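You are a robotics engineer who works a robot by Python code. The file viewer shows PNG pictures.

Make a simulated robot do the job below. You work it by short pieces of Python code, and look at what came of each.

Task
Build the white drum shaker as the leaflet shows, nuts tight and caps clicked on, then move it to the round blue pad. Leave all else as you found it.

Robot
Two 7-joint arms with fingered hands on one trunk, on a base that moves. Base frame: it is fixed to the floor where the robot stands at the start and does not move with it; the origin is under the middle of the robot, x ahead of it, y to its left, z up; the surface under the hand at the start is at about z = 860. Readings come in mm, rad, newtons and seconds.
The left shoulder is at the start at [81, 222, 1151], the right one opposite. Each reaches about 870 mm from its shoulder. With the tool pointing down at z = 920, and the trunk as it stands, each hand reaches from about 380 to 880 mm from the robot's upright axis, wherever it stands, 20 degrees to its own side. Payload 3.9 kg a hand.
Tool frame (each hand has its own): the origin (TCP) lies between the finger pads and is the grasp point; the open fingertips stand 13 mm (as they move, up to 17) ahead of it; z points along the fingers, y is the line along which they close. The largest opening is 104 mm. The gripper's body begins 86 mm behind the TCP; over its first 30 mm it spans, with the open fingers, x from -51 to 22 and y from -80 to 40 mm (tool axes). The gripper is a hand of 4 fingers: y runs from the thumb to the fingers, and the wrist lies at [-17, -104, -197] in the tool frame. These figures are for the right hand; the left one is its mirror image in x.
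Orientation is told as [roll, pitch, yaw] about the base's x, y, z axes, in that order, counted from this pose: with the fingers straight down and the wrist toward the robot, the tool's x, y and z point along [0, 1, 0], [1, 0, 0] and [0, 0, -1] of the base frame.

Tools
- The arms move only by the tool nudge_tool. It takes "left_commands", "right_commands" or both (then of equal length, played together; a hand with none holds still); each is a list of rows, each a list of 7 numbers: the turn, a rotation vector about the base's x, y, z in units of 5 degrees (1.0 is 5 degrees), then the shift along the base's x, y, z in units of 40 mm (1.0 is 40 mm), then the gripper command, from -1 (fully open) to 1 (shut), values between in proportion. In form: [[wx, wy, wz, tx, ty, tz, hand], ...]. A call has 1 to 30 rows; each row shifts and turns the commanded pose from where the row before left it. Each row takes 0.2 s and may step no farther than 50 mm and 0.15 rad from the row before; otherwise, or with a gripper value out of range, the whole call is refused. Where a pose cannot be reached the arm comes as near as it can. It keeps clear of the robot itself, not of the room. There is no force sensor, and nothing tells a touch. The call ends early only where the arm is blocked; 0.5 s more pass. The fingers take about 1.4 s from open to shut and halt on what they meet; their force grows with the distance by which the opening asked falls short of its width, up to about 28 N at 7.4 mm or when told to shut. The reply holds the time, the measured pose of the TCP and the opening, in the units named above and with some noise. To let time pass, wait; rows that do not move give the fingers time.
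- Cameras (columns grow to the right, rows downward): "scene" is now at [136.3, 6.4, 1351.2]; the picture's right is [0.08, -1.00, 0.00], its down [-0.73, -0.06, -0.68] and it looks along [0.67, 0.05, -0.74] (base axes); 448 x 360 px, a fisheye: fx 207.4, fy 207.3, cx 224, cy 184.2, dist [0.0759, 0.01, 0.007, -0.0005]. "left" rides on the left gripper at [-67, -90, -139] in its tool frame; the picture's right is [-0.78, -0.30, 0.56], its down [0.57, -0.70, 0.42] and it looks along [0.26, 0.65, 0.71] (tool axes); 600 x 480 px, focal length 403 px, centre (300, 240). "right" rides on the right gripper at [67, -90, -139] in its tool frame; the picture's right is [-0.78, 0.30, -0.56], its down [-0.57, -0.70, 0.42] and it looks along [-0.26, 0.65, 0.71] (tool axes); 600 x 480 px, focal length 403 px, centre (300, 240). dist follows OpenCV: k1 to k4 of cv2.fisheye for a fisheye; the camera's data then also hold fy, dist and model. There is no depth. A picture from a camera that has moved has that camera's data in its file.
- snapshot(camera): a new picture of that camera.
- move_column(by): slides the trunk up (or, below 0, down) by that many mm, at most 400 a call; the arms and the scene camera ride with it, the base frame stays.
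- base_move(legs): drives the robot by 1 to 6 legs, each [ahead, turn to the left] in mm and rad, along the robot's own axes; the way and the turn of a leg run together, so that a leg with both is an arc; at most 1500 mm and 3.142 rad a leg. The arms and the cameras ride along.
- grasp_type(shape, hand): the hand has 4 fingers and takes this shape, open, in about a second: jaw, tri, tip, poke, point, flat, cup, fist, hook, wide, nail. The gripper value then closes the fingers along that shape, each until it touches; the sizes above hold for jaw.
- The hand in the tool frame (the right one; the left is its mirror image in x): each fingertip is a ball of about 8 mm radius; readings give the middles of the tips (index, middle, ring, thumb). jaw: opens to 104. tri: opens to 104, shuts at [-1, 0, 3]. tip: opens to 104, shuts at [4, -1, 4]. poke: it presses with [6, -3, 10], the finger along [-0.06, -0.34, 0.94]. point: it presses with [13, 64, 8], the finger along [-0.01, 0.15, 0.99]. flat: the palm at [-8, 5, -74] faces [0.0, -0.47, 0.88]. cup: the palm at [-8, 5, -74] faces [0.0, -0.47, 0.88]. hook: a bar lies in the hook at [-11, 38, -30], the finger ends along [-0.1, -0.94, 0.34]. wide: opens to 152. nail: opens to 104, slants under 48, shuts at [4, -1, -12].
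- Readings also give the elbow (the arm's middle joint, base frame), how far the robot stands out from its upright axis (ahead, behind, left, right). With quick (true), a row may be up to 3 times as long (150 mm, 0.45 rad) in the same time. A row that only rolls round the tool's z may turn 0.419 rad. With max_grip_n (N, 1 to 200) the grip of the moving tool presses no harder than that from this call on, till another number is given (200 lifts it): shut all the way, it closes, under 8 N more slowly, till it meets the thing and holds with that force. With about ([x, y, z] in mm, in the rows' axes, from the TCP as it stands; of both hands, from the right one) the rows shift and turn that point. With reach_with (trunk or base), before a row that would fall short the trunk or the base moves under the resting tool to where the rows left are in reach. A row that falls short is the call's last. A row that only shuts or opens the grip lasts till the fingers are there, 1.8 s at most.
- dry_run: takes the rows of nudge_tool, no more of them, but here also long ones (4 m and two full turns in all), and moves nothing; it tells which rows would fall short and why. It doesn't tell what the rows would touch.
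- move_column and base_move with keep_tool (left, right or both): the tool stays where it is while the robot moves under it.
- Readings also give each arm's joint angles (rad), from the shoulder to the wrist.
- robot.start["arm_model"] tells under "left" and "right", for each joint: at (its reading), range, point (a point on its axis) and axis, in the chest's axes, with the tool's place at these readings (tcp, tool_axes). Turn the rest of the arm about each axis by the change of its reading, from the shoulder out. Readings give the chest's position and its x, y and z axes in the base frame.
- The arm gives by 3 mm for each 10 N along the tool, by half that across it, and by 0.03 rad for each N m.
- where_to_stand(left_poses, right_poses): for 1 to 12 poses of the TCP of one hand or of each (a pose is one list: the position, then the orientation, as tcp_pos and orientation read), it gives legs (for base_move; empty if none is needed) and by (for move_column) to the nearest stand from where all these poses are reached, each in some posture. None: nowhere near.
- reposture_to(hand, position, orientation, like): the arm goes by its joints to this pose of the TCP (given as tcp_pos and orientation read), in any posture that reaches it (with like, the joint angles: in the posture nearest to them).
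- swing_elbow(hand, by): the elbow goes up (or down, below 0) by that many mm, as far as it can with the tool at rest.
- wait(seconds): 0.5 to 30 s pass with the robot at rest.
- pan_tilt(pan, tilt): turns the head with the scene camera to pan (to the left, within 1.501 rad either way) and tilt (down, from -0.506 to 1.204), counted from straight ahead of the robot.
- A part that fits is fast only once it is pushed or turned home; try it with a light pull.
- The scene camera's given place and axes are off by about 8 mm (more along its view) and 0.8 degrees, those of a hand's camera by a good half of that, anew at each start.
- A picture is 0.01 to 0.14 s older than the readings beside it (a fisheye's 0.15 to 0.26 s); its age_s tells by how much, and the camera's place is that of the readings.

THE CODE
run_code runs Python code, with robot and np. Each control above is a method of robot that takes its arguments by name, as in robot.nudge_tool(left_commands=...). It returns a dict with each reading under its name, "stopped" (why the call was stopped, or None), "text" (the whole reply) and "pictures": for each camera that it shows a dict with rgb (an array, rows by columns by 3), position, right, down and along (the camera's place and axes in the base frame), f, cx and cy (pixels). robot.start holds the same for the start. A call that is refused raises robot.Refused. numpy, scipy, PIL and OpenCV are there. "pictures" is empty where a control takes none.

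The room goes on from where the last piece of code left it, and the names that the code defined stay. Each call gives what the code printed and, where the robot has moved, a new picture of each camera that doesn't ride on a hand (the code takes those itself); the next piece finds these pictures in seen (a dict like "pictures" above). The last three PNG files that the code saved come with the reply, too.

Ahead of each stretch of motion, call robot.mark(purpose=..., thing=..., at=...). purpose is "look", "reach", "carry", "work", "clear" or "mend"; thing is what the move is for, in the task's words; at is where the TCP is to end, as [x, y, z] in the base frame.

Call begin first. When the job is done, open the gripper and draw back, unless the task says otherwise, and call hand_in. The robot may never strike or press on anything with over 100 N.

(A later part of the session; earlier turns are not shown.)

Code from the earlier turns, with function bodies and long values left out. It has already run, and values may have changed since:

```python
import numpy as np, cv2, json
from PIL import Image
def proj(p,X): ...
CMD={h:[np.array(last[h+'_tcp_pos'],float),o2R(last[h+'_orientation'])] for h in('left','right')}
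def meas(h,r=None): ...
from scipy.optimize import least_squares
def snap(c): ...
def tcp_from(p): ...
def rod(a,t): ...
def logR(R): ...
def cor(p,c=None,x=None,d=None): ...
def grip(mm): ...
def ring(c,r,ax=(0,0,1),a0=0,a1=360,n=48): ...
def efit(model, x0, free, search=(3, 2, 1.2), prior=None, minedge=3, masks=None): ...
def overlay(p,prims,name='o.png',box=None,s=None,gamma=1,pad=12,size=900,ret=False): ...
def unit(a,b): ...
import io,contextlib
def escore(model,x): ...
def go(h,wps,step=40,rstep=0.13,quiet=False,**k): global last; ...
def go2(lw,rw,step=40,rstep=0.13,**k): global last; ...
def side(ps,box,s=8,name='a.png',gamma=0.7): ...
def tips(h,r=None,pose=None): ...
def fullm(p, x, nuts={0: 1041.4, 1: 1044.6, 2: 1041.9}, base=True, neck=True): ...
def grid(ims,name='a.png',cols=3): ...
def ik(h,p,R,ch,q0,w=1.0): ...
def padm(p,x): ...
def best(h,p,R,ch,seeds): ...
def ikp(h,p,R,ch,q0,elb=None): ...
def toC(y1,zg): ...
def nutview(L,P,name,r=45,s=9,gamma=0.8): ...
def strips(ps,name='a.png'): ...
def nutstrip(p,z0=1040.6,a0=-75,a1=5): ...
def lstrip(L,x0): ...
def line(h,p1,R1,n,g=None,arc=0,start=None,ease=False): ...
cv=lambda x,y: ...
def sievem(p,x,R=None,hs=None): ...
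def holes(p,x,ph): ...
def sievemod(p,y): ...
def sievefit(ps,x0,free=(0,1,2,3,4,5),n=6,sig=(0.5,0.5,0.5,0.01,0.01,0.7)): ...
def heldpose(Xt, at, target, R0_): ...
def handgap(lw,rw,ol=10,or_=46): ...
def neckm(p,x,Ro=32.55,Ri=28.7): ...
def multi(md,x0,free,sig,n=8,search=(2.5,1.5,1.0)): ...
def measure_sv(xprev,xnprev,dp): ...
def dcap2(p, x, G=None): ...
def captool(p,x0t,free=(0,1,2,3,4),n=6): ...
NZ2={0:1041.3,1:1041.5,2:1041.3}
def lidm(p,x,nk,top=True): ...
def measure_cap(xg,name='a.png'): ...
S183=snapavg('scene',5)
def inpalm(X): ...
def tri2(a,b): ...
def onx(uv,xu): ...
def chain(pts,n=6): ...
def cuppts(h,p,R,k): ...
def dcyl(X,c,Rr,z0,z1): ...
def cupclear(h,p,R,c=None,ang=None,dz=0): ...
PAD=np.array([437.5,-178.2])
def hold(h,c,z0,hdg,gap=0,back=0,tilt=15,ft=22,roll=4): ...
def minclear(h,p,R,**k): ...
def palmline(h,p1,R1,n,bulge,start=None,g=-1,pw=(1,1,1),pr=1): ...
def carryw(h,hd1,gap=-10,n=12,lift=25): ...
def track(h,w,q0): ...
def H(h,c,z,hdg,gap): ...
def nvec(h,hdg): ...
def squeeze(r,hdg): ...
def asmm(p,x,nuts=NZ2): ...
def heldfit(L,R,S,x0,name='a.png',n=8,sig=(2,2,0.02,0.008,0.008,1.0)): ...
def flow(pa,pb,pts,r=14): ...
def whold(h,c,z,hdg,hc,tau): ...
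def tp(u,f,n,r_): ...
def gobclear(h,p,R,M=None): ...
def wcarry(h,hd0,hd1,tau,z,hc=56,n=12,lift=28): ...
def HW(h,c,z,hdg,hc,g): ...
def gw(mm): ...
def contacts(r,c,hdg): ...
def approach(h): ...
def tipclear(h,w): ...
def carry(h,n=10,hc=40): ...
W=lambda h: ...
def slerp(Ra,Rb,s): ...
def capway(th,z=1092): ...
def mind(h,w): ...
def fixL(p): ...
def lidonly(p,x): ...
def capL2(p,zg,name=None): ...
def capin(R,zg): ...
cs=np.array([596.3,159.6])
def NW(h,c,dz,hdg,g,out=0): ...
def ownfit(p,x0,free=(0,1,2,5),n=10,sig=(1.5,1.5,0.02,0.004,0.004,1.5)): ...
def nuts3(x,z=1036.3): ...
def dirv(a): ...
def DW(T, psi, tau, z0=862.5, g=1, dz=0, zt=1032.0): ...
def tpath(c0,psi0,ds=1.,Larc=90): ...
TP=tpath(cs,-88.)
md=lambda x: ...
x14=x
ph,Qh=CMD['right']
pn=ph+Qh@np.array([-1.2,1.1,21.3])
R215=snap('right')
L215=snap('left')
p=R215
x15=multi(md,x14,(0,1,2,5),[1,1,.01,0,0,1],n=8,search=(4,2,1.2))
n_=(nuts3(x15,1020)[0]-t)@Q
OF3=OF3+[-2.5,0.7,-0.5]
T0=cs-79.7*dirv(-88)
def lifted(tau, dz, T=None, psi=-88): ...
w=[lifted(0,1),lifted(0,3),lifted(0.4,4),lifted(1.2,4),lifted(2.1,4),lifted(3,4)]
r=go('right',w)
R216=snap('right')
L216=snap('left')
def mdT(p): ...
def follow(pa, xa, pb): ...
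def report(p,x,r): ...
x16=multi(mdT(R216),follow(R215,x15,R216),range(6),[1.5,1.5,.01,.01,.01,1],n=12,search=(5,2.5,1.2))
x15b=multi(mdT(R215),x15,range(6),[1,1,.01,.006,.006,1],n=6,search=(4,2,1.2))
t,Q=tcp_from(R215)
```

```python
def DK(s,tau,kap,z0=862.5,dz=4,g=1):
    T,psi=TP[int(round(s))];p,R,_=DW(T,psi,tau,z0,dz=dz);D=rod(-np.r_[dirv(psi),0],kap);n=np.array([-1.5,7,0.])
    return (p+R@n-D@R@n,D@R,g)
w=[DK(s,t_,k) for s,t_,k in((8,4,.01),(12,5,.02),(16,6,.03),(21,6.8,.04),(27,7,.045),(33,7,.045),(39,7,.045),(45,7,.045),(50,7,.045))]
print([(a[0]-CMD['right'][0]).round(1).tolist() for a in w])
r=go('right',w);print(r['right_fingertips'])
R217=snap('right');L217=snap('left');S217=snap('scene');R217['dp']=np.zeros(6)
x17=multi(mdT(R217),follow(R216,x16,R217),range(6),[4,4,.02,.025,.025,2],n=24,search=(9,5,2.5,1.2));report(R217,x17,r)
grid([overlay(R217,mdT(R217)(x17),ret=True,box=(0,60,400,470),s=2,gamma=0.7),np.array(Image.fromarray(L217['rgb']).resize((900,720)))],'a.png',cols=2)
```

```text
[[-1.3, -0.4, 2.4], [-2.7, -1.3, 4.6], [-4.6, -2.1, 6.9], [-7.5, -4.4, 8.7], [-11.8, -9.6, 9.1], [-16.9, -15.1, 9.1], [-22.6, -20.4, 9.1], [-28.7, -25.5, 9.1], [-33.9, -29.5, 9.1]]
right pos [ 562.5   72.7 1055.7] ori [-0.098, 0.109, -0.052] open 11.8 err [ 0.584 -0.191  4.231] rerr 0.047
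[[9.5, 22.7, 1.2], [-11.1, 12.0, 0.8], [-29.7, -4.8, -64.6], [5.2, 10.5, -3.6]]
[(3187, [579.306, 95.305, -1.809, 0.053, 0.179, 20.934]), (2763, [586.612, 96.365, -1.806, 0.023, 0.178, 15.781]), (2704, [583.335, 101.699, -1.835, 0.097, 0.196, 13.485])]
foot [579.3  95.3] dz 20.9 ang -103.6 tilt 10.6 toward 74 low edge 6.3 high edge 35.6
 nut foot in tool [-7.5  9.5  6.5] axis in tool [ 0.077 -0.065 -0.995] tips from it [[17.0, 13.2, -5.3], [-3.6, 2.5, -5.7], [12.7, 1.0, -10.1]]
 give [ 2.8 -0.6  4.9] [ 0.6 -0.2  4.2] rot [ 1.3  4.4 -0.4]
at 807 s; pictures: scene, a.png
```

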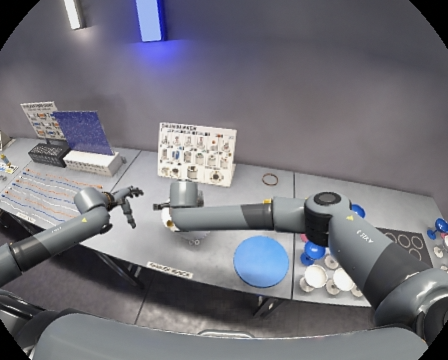

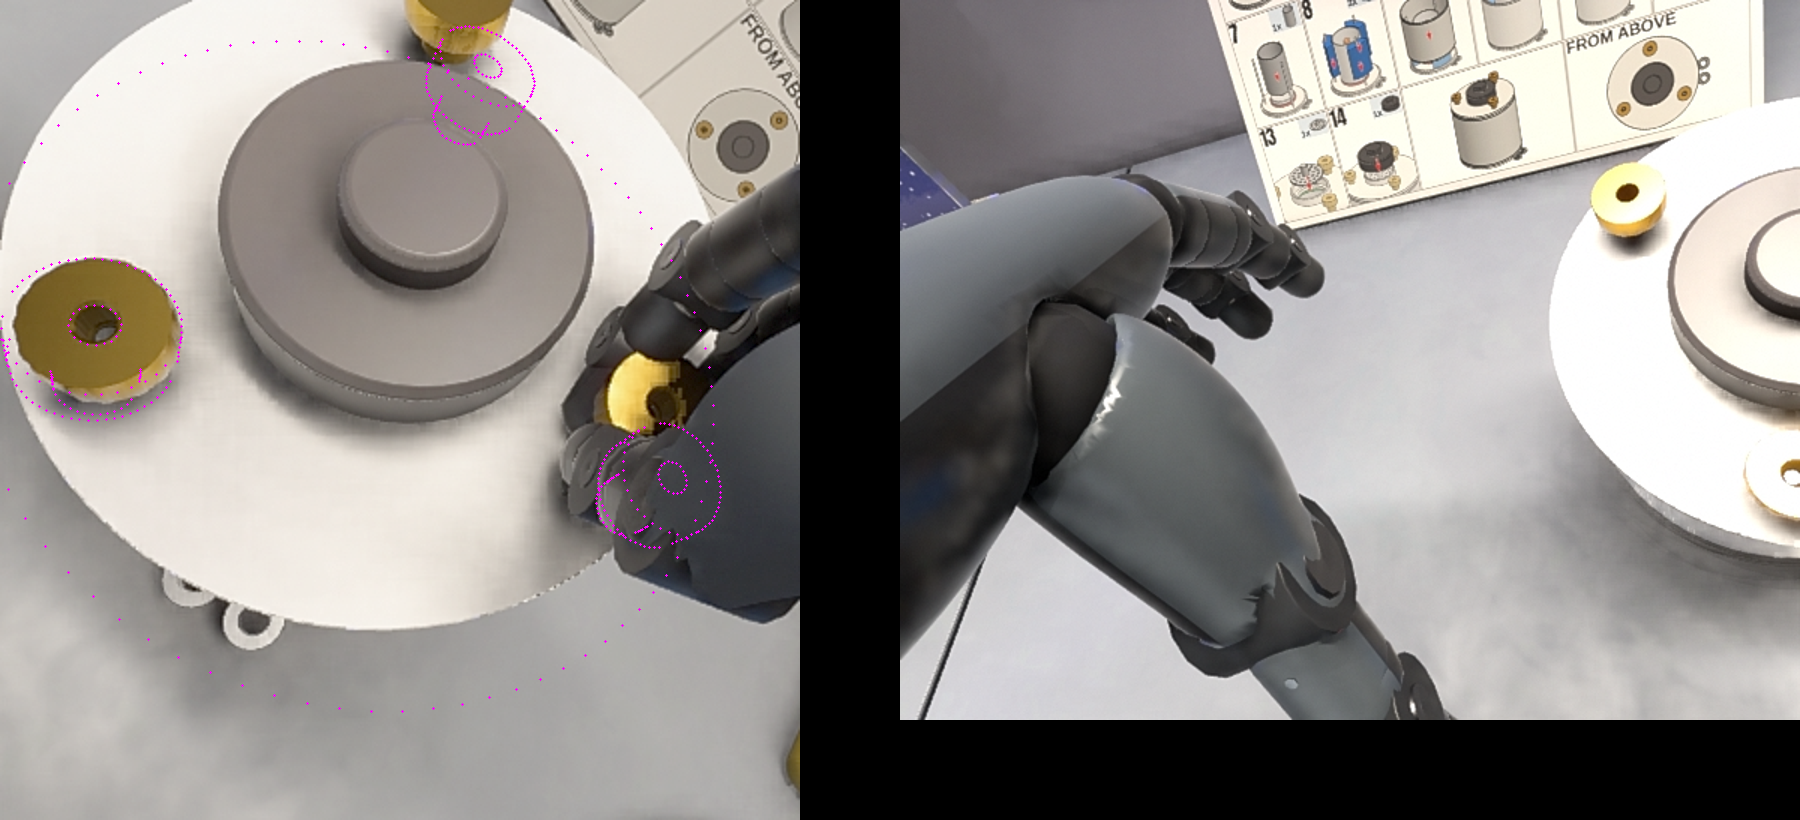

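```python
import cv2
def pnp(p,uv):
    # nut tops C, A, B and the knob's top
    q=cor(p)
    def f(x):
        N_=nuts3(x,1041.4);K_=np.array([x[0],x[1],862.5+x[5]])+unit(x[3],x[4])*(1056-862.5)
        P=np.vstack([N_,K_]);ok=[i for i,u in enumerate(uv) if u is not None]
        return (proj(q,P[ok])-np.array([uv[i] for i in ok])).ravel()
    return f
Image.fromarray(R217['rgb']).resize((1200,960),Image.BICUBIC).save('b.png')
L217['dp']=np.zeros(6)
fR=pnp(R217,[(331,263),None,(48,222),(211,159)]);fL=pnp(L217,[None,(485,128),(594,317),None])
s=least_squares(lambda x:np.r_[fR(x),fL(x)],x17);print(s.x,s.fun.round(1))
x17=multi(mdT(R217),s.x,range(6),[2,2,.01,.012,.012,1.5],n=16,search=(8,4,2,1.2));report(R217,x17,r)
S217['dp']=S183['dp'].copy()
grid([overlay(R217,mdT(R217)(x17),ret=True,box=(0,0,400,420),s=2,gamma=0.7),overlay(L217,mdT(L217)(x17),ret=True,box=(400,40,600,460),s=2,gamma=0.9),overlay(S217,asmm(S217,x17),ret=True,size=600,pad=22)],'a.png',cols=3)
```

```text
[632.318  79.105  -1.679  -0.22    0.345  27.122] [-1.2  0.3 -1.4  3.3  0.1 -1.6  0.7 -0.1 -0.9 -3.7]
[(7218, [629.691, 91.154, -1.679, -0.195, 0.261, 24.462]), (7218, [629.676, 91.144, -1.679, -0.195, 0.261, 24.476]), (7218, [629.704, 91.138, -1.679, -0.195, 0.261, 24.468])]
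foot [629.7  91.2] dz 24.5 ang -96.2 tilt 18.0 toward 127 low edge -0.2 high edge 49.1
 nut foot in tool [-0.1 26.8  3. ] axis in tool [ 0.144 -0.3   -0.943] tips from it [[9.6, -4.1, -1.8], [-11.0, -14.8, -2.2], [5.3, -16.3, -6.6]]
 give [ 2.8 -0.6  4.9] [ 0.6 -0.2  4.2] rot [ 1.3  4.4 -0.4]
at 807 s; pictures: b.png
```

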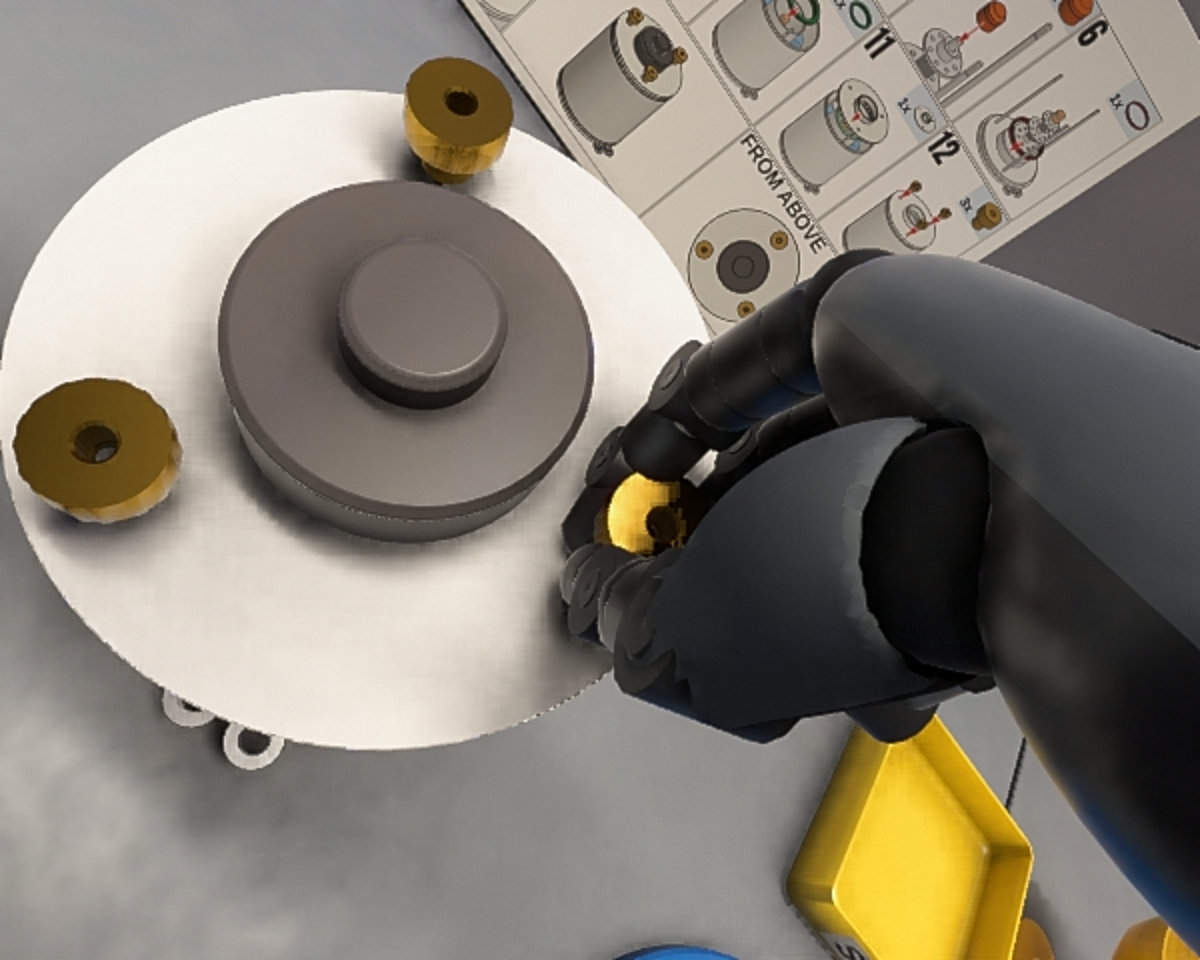

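```python
def sframe(x):
    a=unit(x[3],x[4]);e=np.array([np.cos(x[2]),np.sin(x[2]),0]);e-=a*(a@e);e/=np.linalg.norm(e);return np.array([x[0],x[1],862.5+x[5]]),np.c_[e,np.cross(a,e),a]
def spose(c,ang,tilt,low,z0=0):
    t=np.radians(tilt);return np.r_[c,np.radians(ang),np.tan(t)*dirv(low),z0+79.7*np.sin(t)]
def via(xa,xs,g=1,dzs=None):
    oa,Fa=sframe(xa);p,R=CMD['right'];t=ACT;w=[]
    for i,x in enumerate(xs):
        o,F=sframe(x);D=F@Fa.T;w.append((o+D@(t-oa)+(p-t)+[0,0,0 if dzs is None else dzs[i]],D@R,g))
    return w
def blend(xa,xb,s,z0=0):
    x=xa+(xb-xa)*s;x[5]=z0+79.7*np.sin(np.arctan(np.hypot(x[3],x[4])));return x
ACT=(tcp_from(R217)[0]+meas('right',r)[0])/2
xt=spose(x17[:2]+[-6,-12],-98,9.5,84);ss=np.linspace(0,1,11)[1:]
w=via(x17,[blend(x17,xt,s) for s in ss],dzs=2.5*ss)
print([(a[0]).round().tolist() for a in w]);t=go2([],w,dry=True).split('\n')[0];print(t)
if t.startswith('every'):
    r=go('right',w);print(r['right_fingertips'])
    R218=snap('right');S218=snap('scene');R218['dp']=np.zeros(6);S218['dp']=S183['dp'].copy()
    x18=multi(mdT(R218),follow(R217,x17,R218),range(6),[4,4,.02,.025,.025,2],n=20,search=(9,5,2.5,1.2));report(R218,x18,r)
    grid([overlay(R218,mdT(R218)(x18),ret=True,box=(0,0,420,440),s=2,gamma=0.7),overlay(S218,asmm(S218,x18),ret=True,size=700,pad=30)],'a.png',cols=2)
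```

```text
[[565.0, 70.0, 1052.0], [567.0, 68.0, 1052.0], [570.0, 65.0, 1051.0], [573.0, 63.0, 1051.0], [576.0, 60.0, 1051.0], [579.0, 57.0, 1051.0], [582.0, 55.0, 1051.0], [585.0, 52.0, 1050.0], [588.0, 49.0, 1050.0], [590.0, 47.0, 1050.0]]
every row is in reach
right pos [ 590.5   46.2 1046.6] ori [-0.044, 0.308, -0.06] open 9.9 err [ 0.002 -0.509 -3.704] rerr 0.037
[[8.9, 17.9, -0.7], [-11.5, 10.8, 1.2], [-29.7, -4.8, -64.6], [-1.2, -2.2, 2.1]]
[(3061, [610.283, 86.526, -1.647, 0.022, 0.11, 0.291]), (2765, [630.611, 87.28, -1.708, -0.075, 0.179, 9.808]), (2717, [617.534, 72.568, -1.696, -0.008, 0.198, 9.603])]
foot [610.3  86.5] dz 0.3 ang -94.4 tilt 6.4 toward 79 low edge -8.6 high edge 9.2
 nut foot in tool [-3.5 24.6 15.4] axis in tool [ 0.066 -0.287 -0.956] tips from it [[12.4, -6.7, -16.1], [-8.0, -13.8, -14.2], [2.3, -26.8, -13.3]]
 give [ 0.1  1.1 -2.1] [ 0.  -0.5 -3.7] rot [-1.1  3.6 -0.2]
at 812 s; pictures: scene, a.png
```

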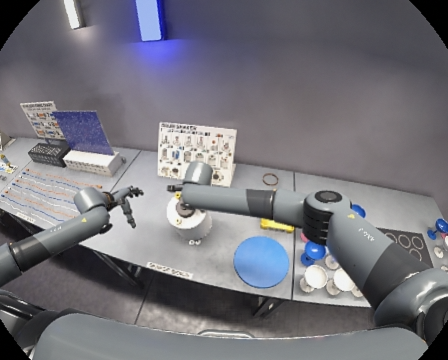

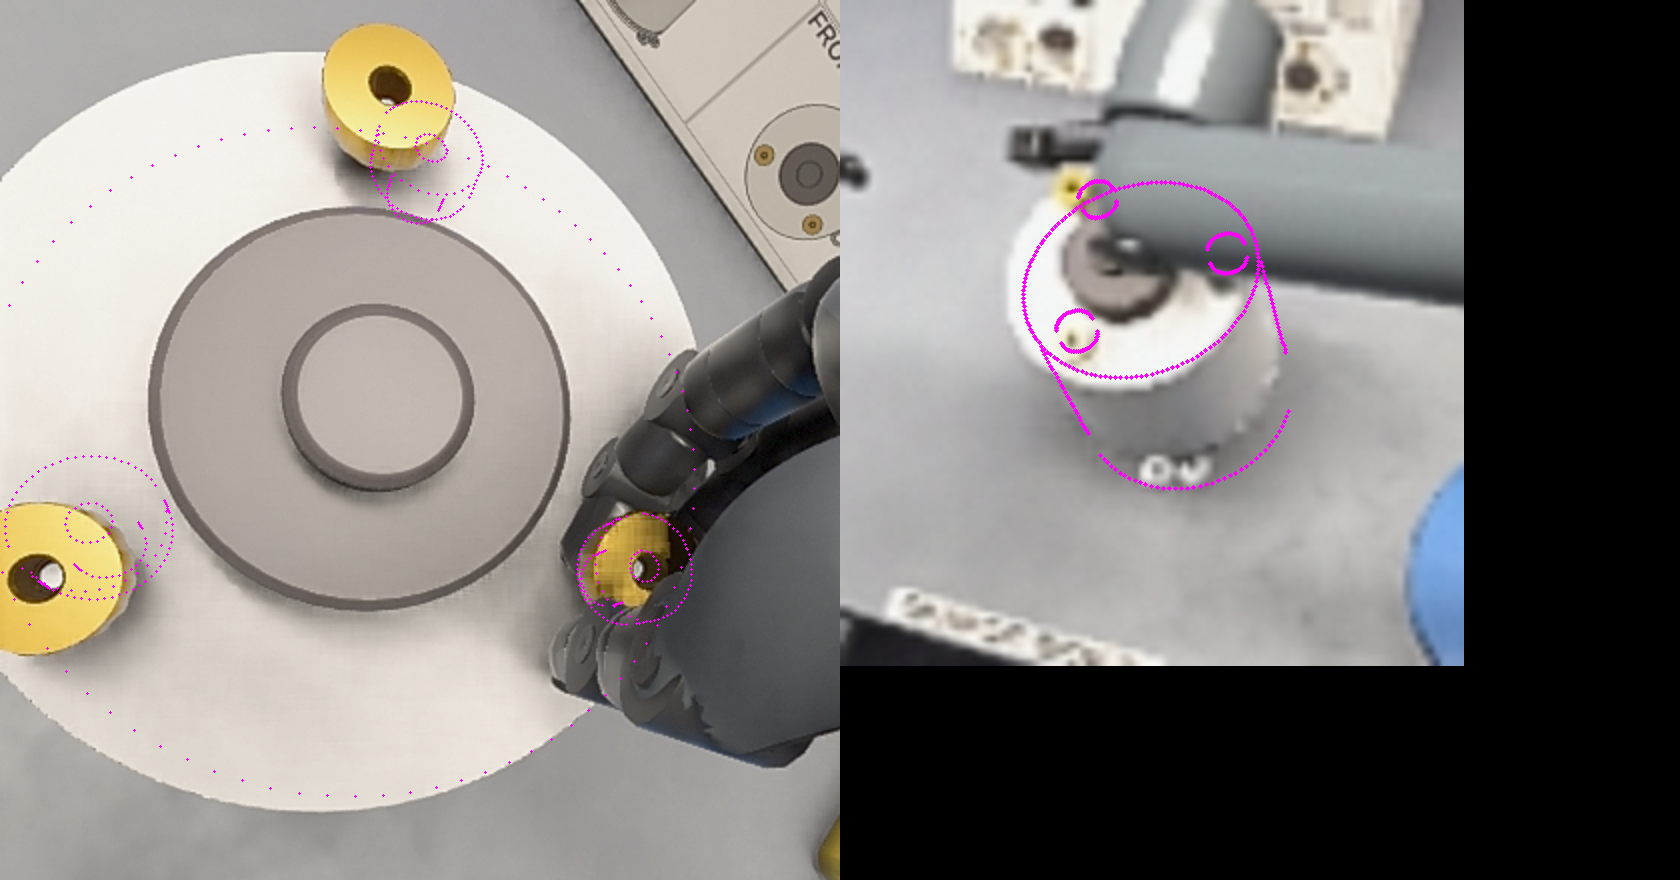

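```python
fR=pnp(R218,[(321.5,283.5),(195,42.5),(18,289),(189.5,196)])
s=least_squares(fR,x17);print(s.x,s.fun.round(1))
x18=multi(mdT(R218),s.x,range(6),[2,2,.01,.012,.012,1.5],n=16,search=(8,4,2,1.2));report(R218,x18,r)
grid([overlay(R218,mdT(R218)(x18),ret=True,box=(0,0,420,440),s=2,gamma=0.7),overlay(S218,asmm(S218,x18),ret=True,size=700,pad=30)],'a.png',cols=2)
side([R216,R217,R218],(260,190,380,380),s=5,name='b.png',gamma=0.5)
```

```text
[639.344  95.721  -1.551  -0.2     0.095  16.956] [ 0.7  1.1 -2.2 -0.   0.  -1.7  1.3  0.8]
[(7081, [632.917, 100.893, -1.552, -0.162, 0.058, 16.856]), (7078, [632.873, 100.924, -1.552, -0.162, 0.058, 16.866]), (7070, [632.812, 100.902, -1.552, -0.161, 0.058, 16.85])]
foot [632.9 100.9] dz 16.9 ang -88.9 tilt 9.8 toward 160 low edge 3.3 high edge 30.4
 nut foot in tool [ 1.5 19.9  4. ] axis in tool [ 0.005 -0.453 -0.891] tips from it [[7.4, -2.0, -4.7], [-13.0, -9.1, -2.8], [-2.7, -22.1, -1.9]]
 give [ 0.1  1.1 -2.1] [ 0.  -0.5 -3.7] rot [-1.1  3.6 -0.2]
at 812 s; pictures: a.png, b.png
```

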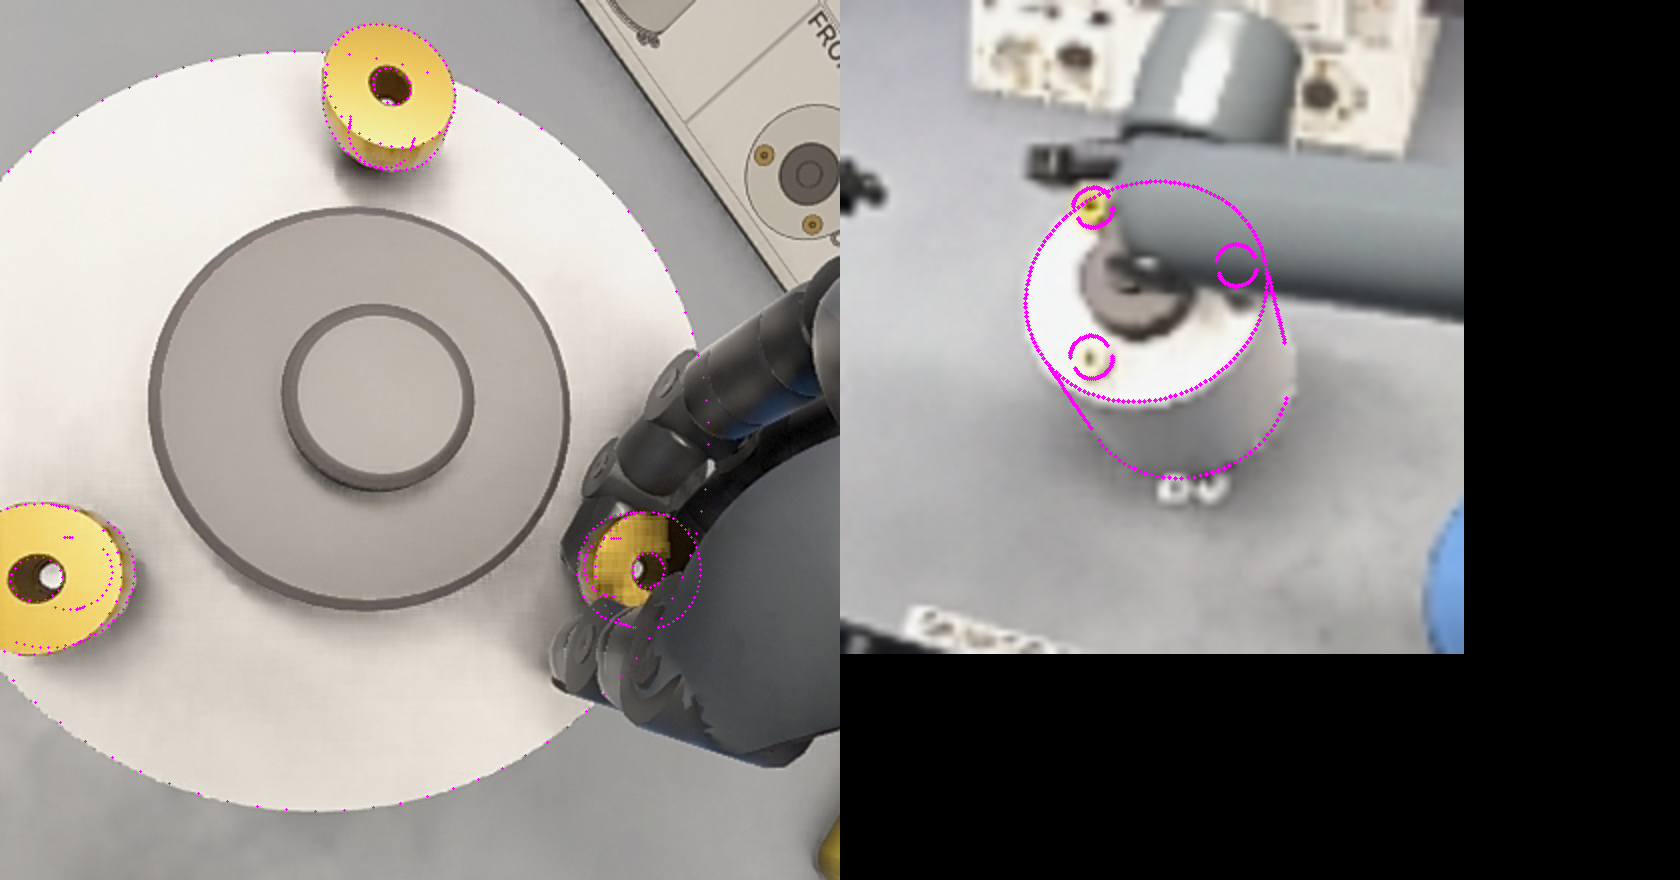

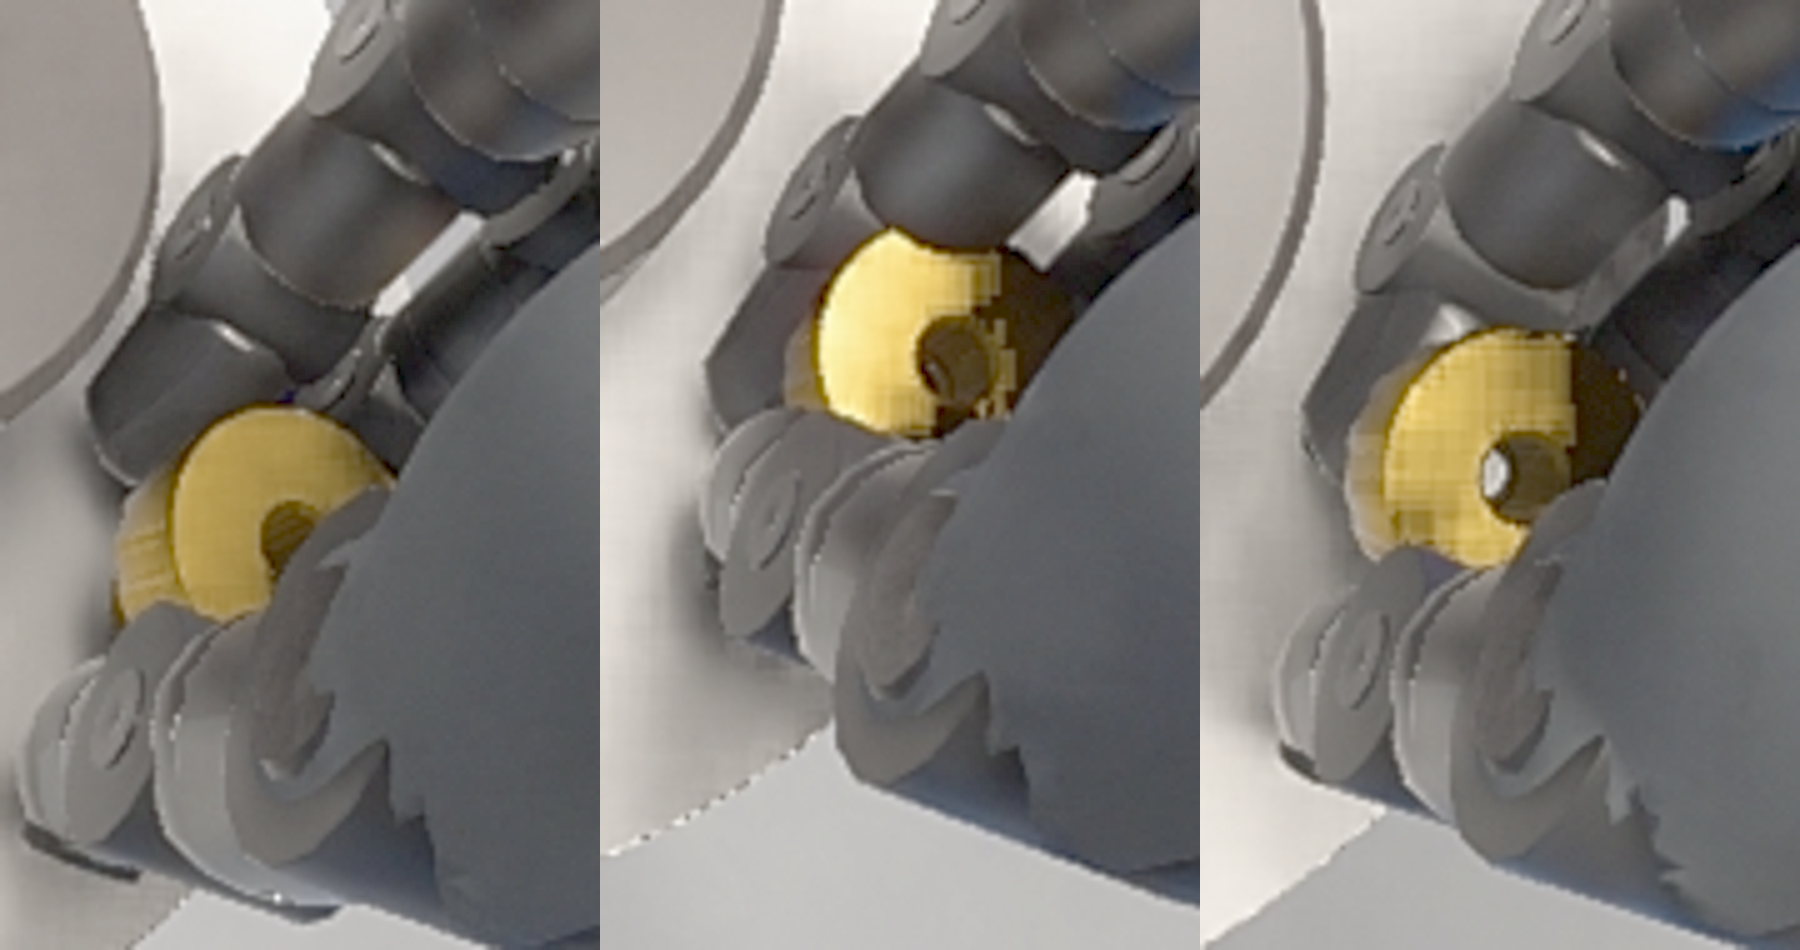

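```python
p,R=CMD['right'];dv=np.r_[dirv(-122),0]
r=go('right',[(p,R,1),(p+dv*2,R,1),(p+dv*6,R,1),(p+dv*11,R,1),(p+dv*16,R,1),(p+dv*20,R,1)],max_grip_n=13);print(r['right_fingertips'])
def goldtops(p):
    a=p['rgb'].astype(float);return a
def autofit(R,xprev,Rprev,r,name='a.png',S=None):
    R['dp']=np.zeros(6);md=mdT(R);x0=follow(Rprev,xprev,R);rg=np.random.default_rng(1);o=[]
    n0=nuts3(x0,1036)[0]
    for i in range(60):
        x=x0.copy()
        if i: x[3:5]+=rg.normal(size=2)*0.07;x[2]+=rg.normal()*0.06
        d=n0+(rg.normal(size=3)*3 if i else 0)-nuts3(x,1036)[0];x[[0,1,5]]+=d
        try:
            with contextlib.redirect_stdout(io.StringIO()):x=efit(md,x,list(range(6)),search=(14,8,4,2,1.2))
            o.append((escore(md,x),x))
        except Exception:pass
    o.sort(key=lambda t:-t[0]);print([round(t[0]) for t in o[:5]]);x=o[0][1];report(R,x,r)
    ims=[overlay(R,md(x),ret=True,box=(0,0,440,480),s=2,gamma=0.7)]
    if S is not None:S['dp']=S183['dp'].copy();ims.append(overlay(S,asmm(S,x)+[(S,*ring(np.r_[PAD,870],116,n=60))],ret=True,size=900,pad=16))
    grid(ims,name,cols=2);return x
R219=snap('right');S219=snap('scene')
x19=autofit(R219,x18,R218,r,S=S219)
```

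```text
right pos [ 579.4   31.1 1048.8] ori [-0.035, 0.309, -0.057] open 10.3 err [-0.5    1.352 -1.504] rerr 0.036
[[9.1, 19.2, -0.1], [-11.4, 12.3, 2.2], [-29.7, -4.8, -64.6], [-2.0, -3.6, 2.2]]
[7072, 7072, 7072, 7070, 7069]
foot [630.3  87.4] dz 21.2 ang -91.1 tilt 11.5 toward 170 low edge 5.2 high edge 37.1
 nut foot in tool [ 1.6 21.3  5.1] axis in tool [-0.012 -0.49  -0.872] tips from it [[7.5, -2.1, -5.2], [-13.0, -9.0, -2.9], [-3.6, -24.9, -2.9]]
 give [-0.9  0.7  1. ] [-0.5  1.4 -1.5] rot [-0.3  4.  -0.1]
at 814 s; pictures: scene, a.png
```

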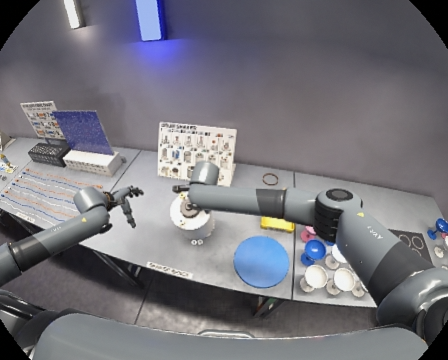

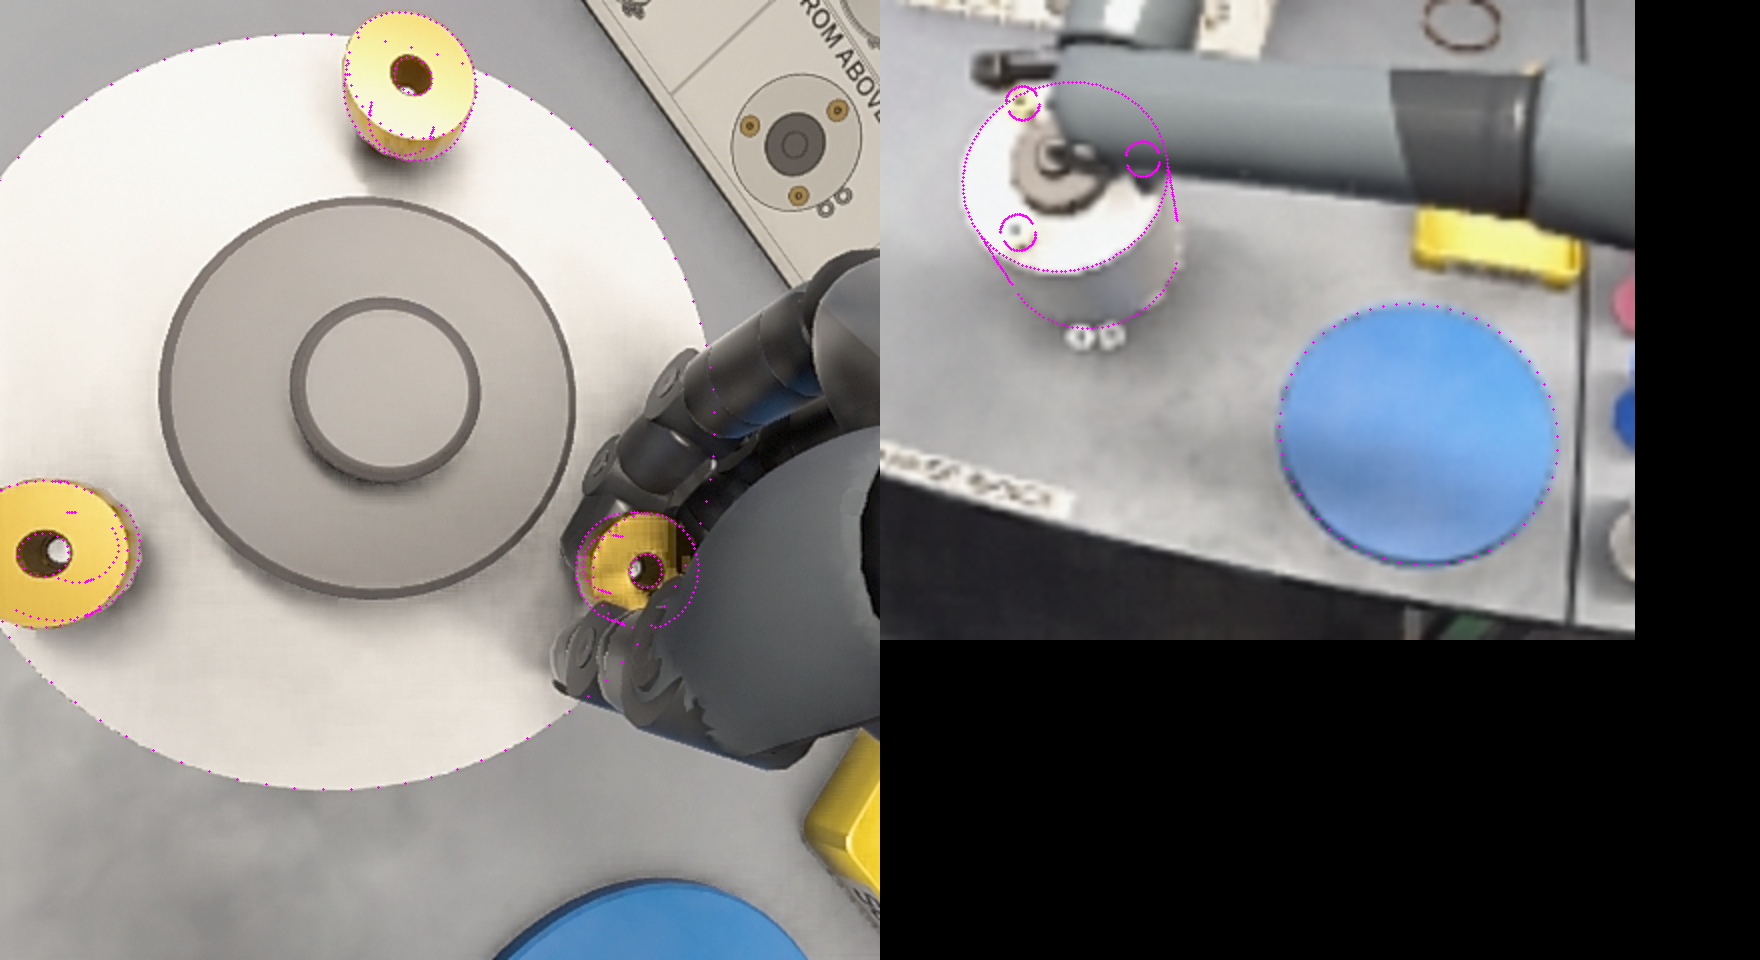

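```python
EY=np.array([np.r_[93*dirv(-80+a_)+11*dirv(b_),0] for a_ in(-8,8) for b_ in range(0,360,20)]+[np.r_[79.7*dirv(b_),0] for b_ in range(0,360,3)])
def rest(x,z0=0):
    x=x.copy();o,F=sframe(x);x[5]=z0-(EY@F.T)[:,2].min();return x
print(rest(x19)[5],x19[5],rest(x18)[5],x18[5],rest(x17)[5],x17[5],rest(x16)[5],x16[5])
ACT=(tcp_from(R219)[0]+meas('right',r)[0])/2
xt=spose(x19[:2]+[-2,-3],-94,8.5,84);ss=np.linspace(0,1,11)[1:];b_=x19[5]-rest(x19)[5]
xs=[rest(x19+(xt-x19)*s,b_) for s in ss]
w=via(x19,xs,dzs=2.5*ss)
print([(a[0]).round().tolist() for a in w]);t=go2([],w,dry=True).split('\n')[0];print(t)
if t.startswith('every'):
    r=go('right',w,max_grip_n=13);print(r['right_fingertips'],r['right_joint angles'])
    R220=snap('right');S220=snap('scene')
    x20=autofit(R220,x19,R219,r,S=S220)
```

```text
20.46088562185133 21.163330398289716 16.405128092902604 16.856213525477386 24.673066757323458 24.46212088291228 6.350170348516939 7.83276157100065
[[583.0, 32.0, 1050.0], [586.0, 33.0, 1050.0], [589.0, 35.0, 1049.0], [592.0, 37.0, 1049.0], [595.0, 39.0, 1049.0], [598.0, 41.0, 1050.0], [601.0, 42.0, 1051.0], [605.0, 44.0, 1053.0], [608.0, 46.0, 1054.0], [611.0, 48.0, 1056.0]]
right hand would fall short: row 10 (row 10: the arm is stretched; short by 4.0 mm and 0.017 rad; the last pose is in reach with the trunk moved by -50.0 mm; with reach_with the robot looks for a place from which the rows are in reach)
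at 814 s; pictures: scene
```

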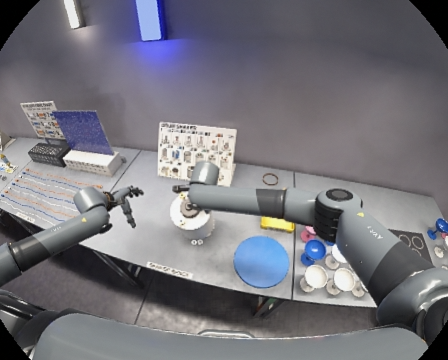

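```python
xt=spose(x19[:2]+[-9,-20],-97,8.5,82)
xs=[]
for s in ss:
    x=x19+(xt-x19)*s;x[:3]=x19[:3]+(xt-x19)[:3]*s**2;xs.append(rest(x,b_))
w=via(x19,xs,dzs=2.5*ss)
print([(a[0]).round().tolist() for a in w]);t=go2([],w,dry=True).split('\n')[0];print(t)
if t.startswith('every'):
    r=go('right',w,max_grip_n=13);print(r['right_fingertips'],r['right_joint angles'])
    R220=snap('right');S220=snap('scene')
    x20=autofit(R220,x19,R219,r,S=S220)
```

```text
[[583.0, 32.0, 1050.0], [586.0, 33.0, 1050.0], [589.0, 34.0, 1049.0], [592.0, 35.0, 1049.0], [594.0, 35.0, 1049.0], [596.0, 35.0, 1050.0], [598.0, 35.0, 1051.0], [600.0, 34.0, 1052.0], [601.0, 33.0, 1054.0], [602.0, 32.0, 1056.0]]
every row is in reach
right pos [ 599.4   30.3 1057.2] ori [-0.182, 0.502, -0.226] open 10.1 err [-2.523 -1.483  0.858] rerr 0.037
[[9.1, 23.5, 1.3], [-11.3, 19.3, 5.4], [-29.7, -4.8, -64.6], [-1.9, -1.7, 2.5]] [1.307, -0.136, -1.436, 0.564, 1.194, -1.3, 1.002]
[6711, 6706, 6704, 6704, 6702]
foot [642.4  66.9] dz 14.3 ang -97.6 tilt 9.2 toward 127 low edge 1.6 high edge 27.1
 nut foot in tool [ 1.7 26.1  6.8] axis in tool [-0.043 -0.583 -0.812] tips from it [[7.4, -2.6, -5.5], [-13.0, -6.8, -1.4], [-3.6, -27.8, -4.3]]
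 give [-2.7 -1.7  1.7] [-2.5 -1.5  0.9] rot [0.2 3.8 0.1]
at 817 s; pictures: scene, a.png
```

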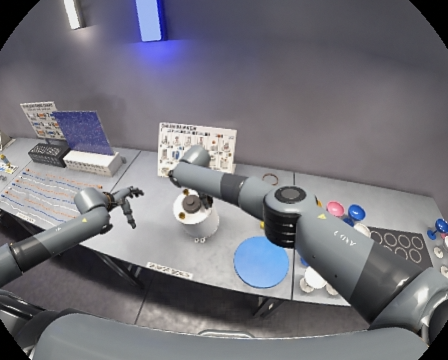

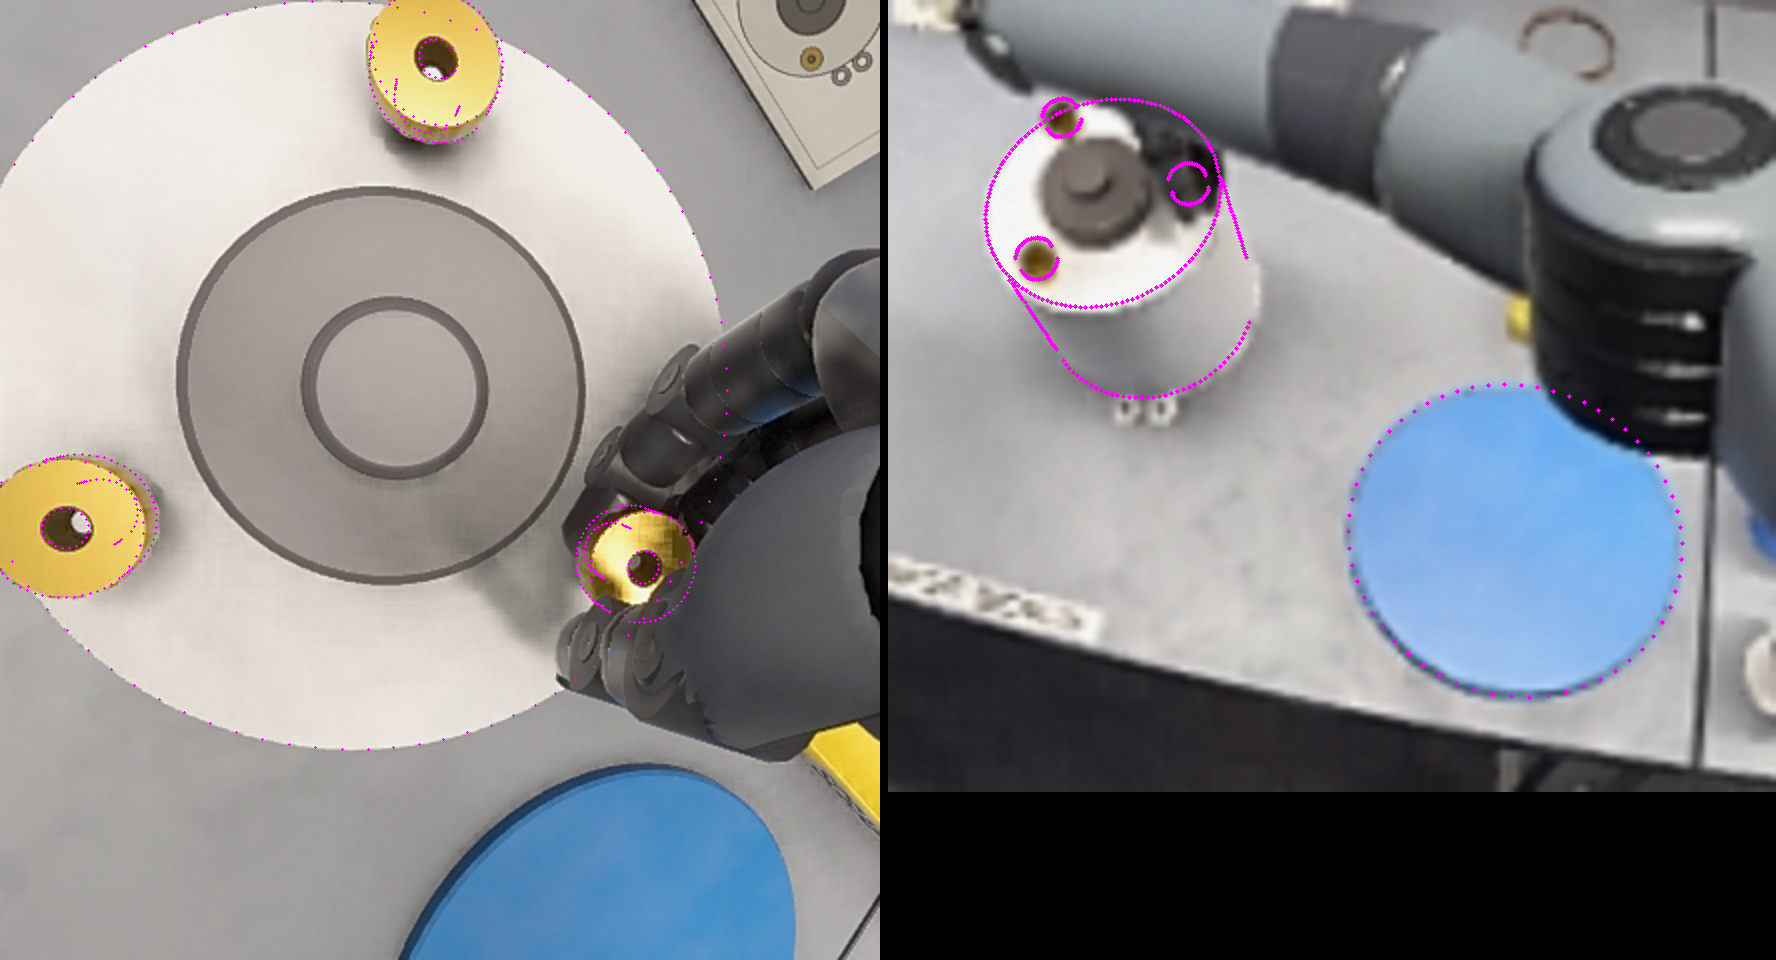

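```python
ACT=(tcp_from(R220)[0]+meas('right',r)[0])/2
lam0=np.degrees(np.arctan2(x20[4],x20[3]));K0=x20[:2]+78.7*dirv(lam0);b_=x20[5]-rest(x20)[5];a0_=np.degrees(x20[2])
def stage(K,rot,tilt,z0=0): return rest(spose(K-78.7*dirv(lam0+rot),a0_+rot,tilt,lam0+rot),z0+b_)
ROT=-44;c1_=K0-78.7*dirv(lam0+ROT);u_=(PAD-c1_)/np.linalg.norm(PAD-c1_);D1=np.linalg.norm(PAD-c1_);print(c1_,np.degrees(np.arctan2(u_[1],u_[0])),D1)
n=14;xs=[]
for i in range(1,n+1):
    s=i/n;v=min(1,s/0.8);xs.append(stage(K0+u_*(D1-208)*max(0,(s-0.3)/0.7)**1.4,ROT*(v*v*(3-2*v)*0.5+0.5*v),9.2+1.3*s))
w=via(x20,xs);print([(a[0]).round().tolist() for a in w])
rest_=[stage(K0+u_*(D1-d),ROT,t_,z) for d,t_,z in((150,10.5,0),(100,10.5,0),(50,7,7.5),(0,5,7.5),(0,0.01,7.5))]
w2=via(x20,rest_)
print(go2([],w+w2,dry=True,step=60,rstep=0.2).split('\n')[0])
chN=(np.array(r['chest position']),np.array(r['chest axes']).T);print(track('right',w[1::4]+w2,r['right_joint angles']).round(2))
```

```text
[585.372  51.844] -122.73287031517083 273.4714241006596
[[597.0, 32.0, 1056.0], [592.0, 32.0, 1057.0], [585.0, 33.0, 1057.0], [577.0, 35.0, 1057.0], [568.0, 36.0, 1057.0], [557.0, 35.0, 1057.0], [547.0, 35.0, 1057.0], [537.0, 34.0, 1057.0], [527.0, 32.0, 1057.0], [519.0, 30.0, 1058.0], [511.0, 27.0, 1058.0], [506.0, 21.0, 1058.0], [501.0, 13.0, 1058.0], [497.0, 6.0, 1058.0]]
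every row is in reach
[[ 1.28 -0.05 -1.44  0.75  1.13 -1.34  1.21]
 [ 1.22  0.06 -1.41  1.01  1.08 -1.48  1.64]
 [ 1.13  0.17 -1.36  1.26  1.05 -1.61  2.02]
 [ 1.08  0.28 -1.35  1.44  1.04 -1.66  2.12]
 [ 1.    0.47 -1.35  1.68  1.01 -1.67  2.16]
 [ 0.94  0.63 -1.35  1.86  0.98 -1.67  2.17]
 [ 0.85  0.86 -1.32  2.05  0.96 -1.58  2.13]
 [ 0.76  1.06 -1.31  2.17  0.94 -1.48  2.07]
 [ 0.71  1.14 -1.28  2.17  0.96 -1.34  1.99]]
at 817 s; pictures: scene
```

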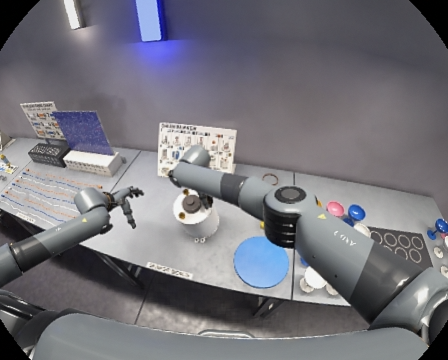

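```python
robot.mark(purpose='carry',thing='white drum shaker',at=w2[-1][0].round().tolist())
r=go('right',w,max_grip_n=13);print(r['right_fingertips'],r['right_joint angles'])
R221=snap('right');S221=snap('scene')
x21=autofit(R221,x20,R220,r,S=S221)
print('to pad',np.linalg.norm(PAD-x21[:2]),np.degrees(np.arctan2(*(PAD-x21[:2])[::-1])))
```

```text
right pos [ 497.2    6.6 1057.6] ori [-0.195, 0.487, -1.004] open 10.0 err [ 0.646  0.544 -0.529] rerr 0.039
[[8.6, 24.4, 1.8], [-10.2, 20.4, 6.8], [-29.7, -4.8, -64.6], [-1.2, -2.0, 2.4]] [1.18, 0.318, -1.454, 1.442, 1.189, -1.552, 2.142]
[6194, 6188, 6187, 6186, 6181]
foot [554.4  -1.6] dz 14.1 ang -145.1 tilt 9.3 toward 81 low edge 1.2 high edge 26.9
 nut foot in tool [ 2.  26.3  7.5] axis in tool [-0.054 -0.569 -0.821] tips from it [[6.6, -1.9, -5.7], [-12.2, -5.9, -0.7], [-3.2, -28.3, -5.1]]
 give [ 0. -1.  0.] [ 0.6  0.5 -0.5] rot [ 3.   2.6 -0.2]
to pad 211.7650691082917 -123.50669370633413
at 820 s; pictures: scene, a.png
```

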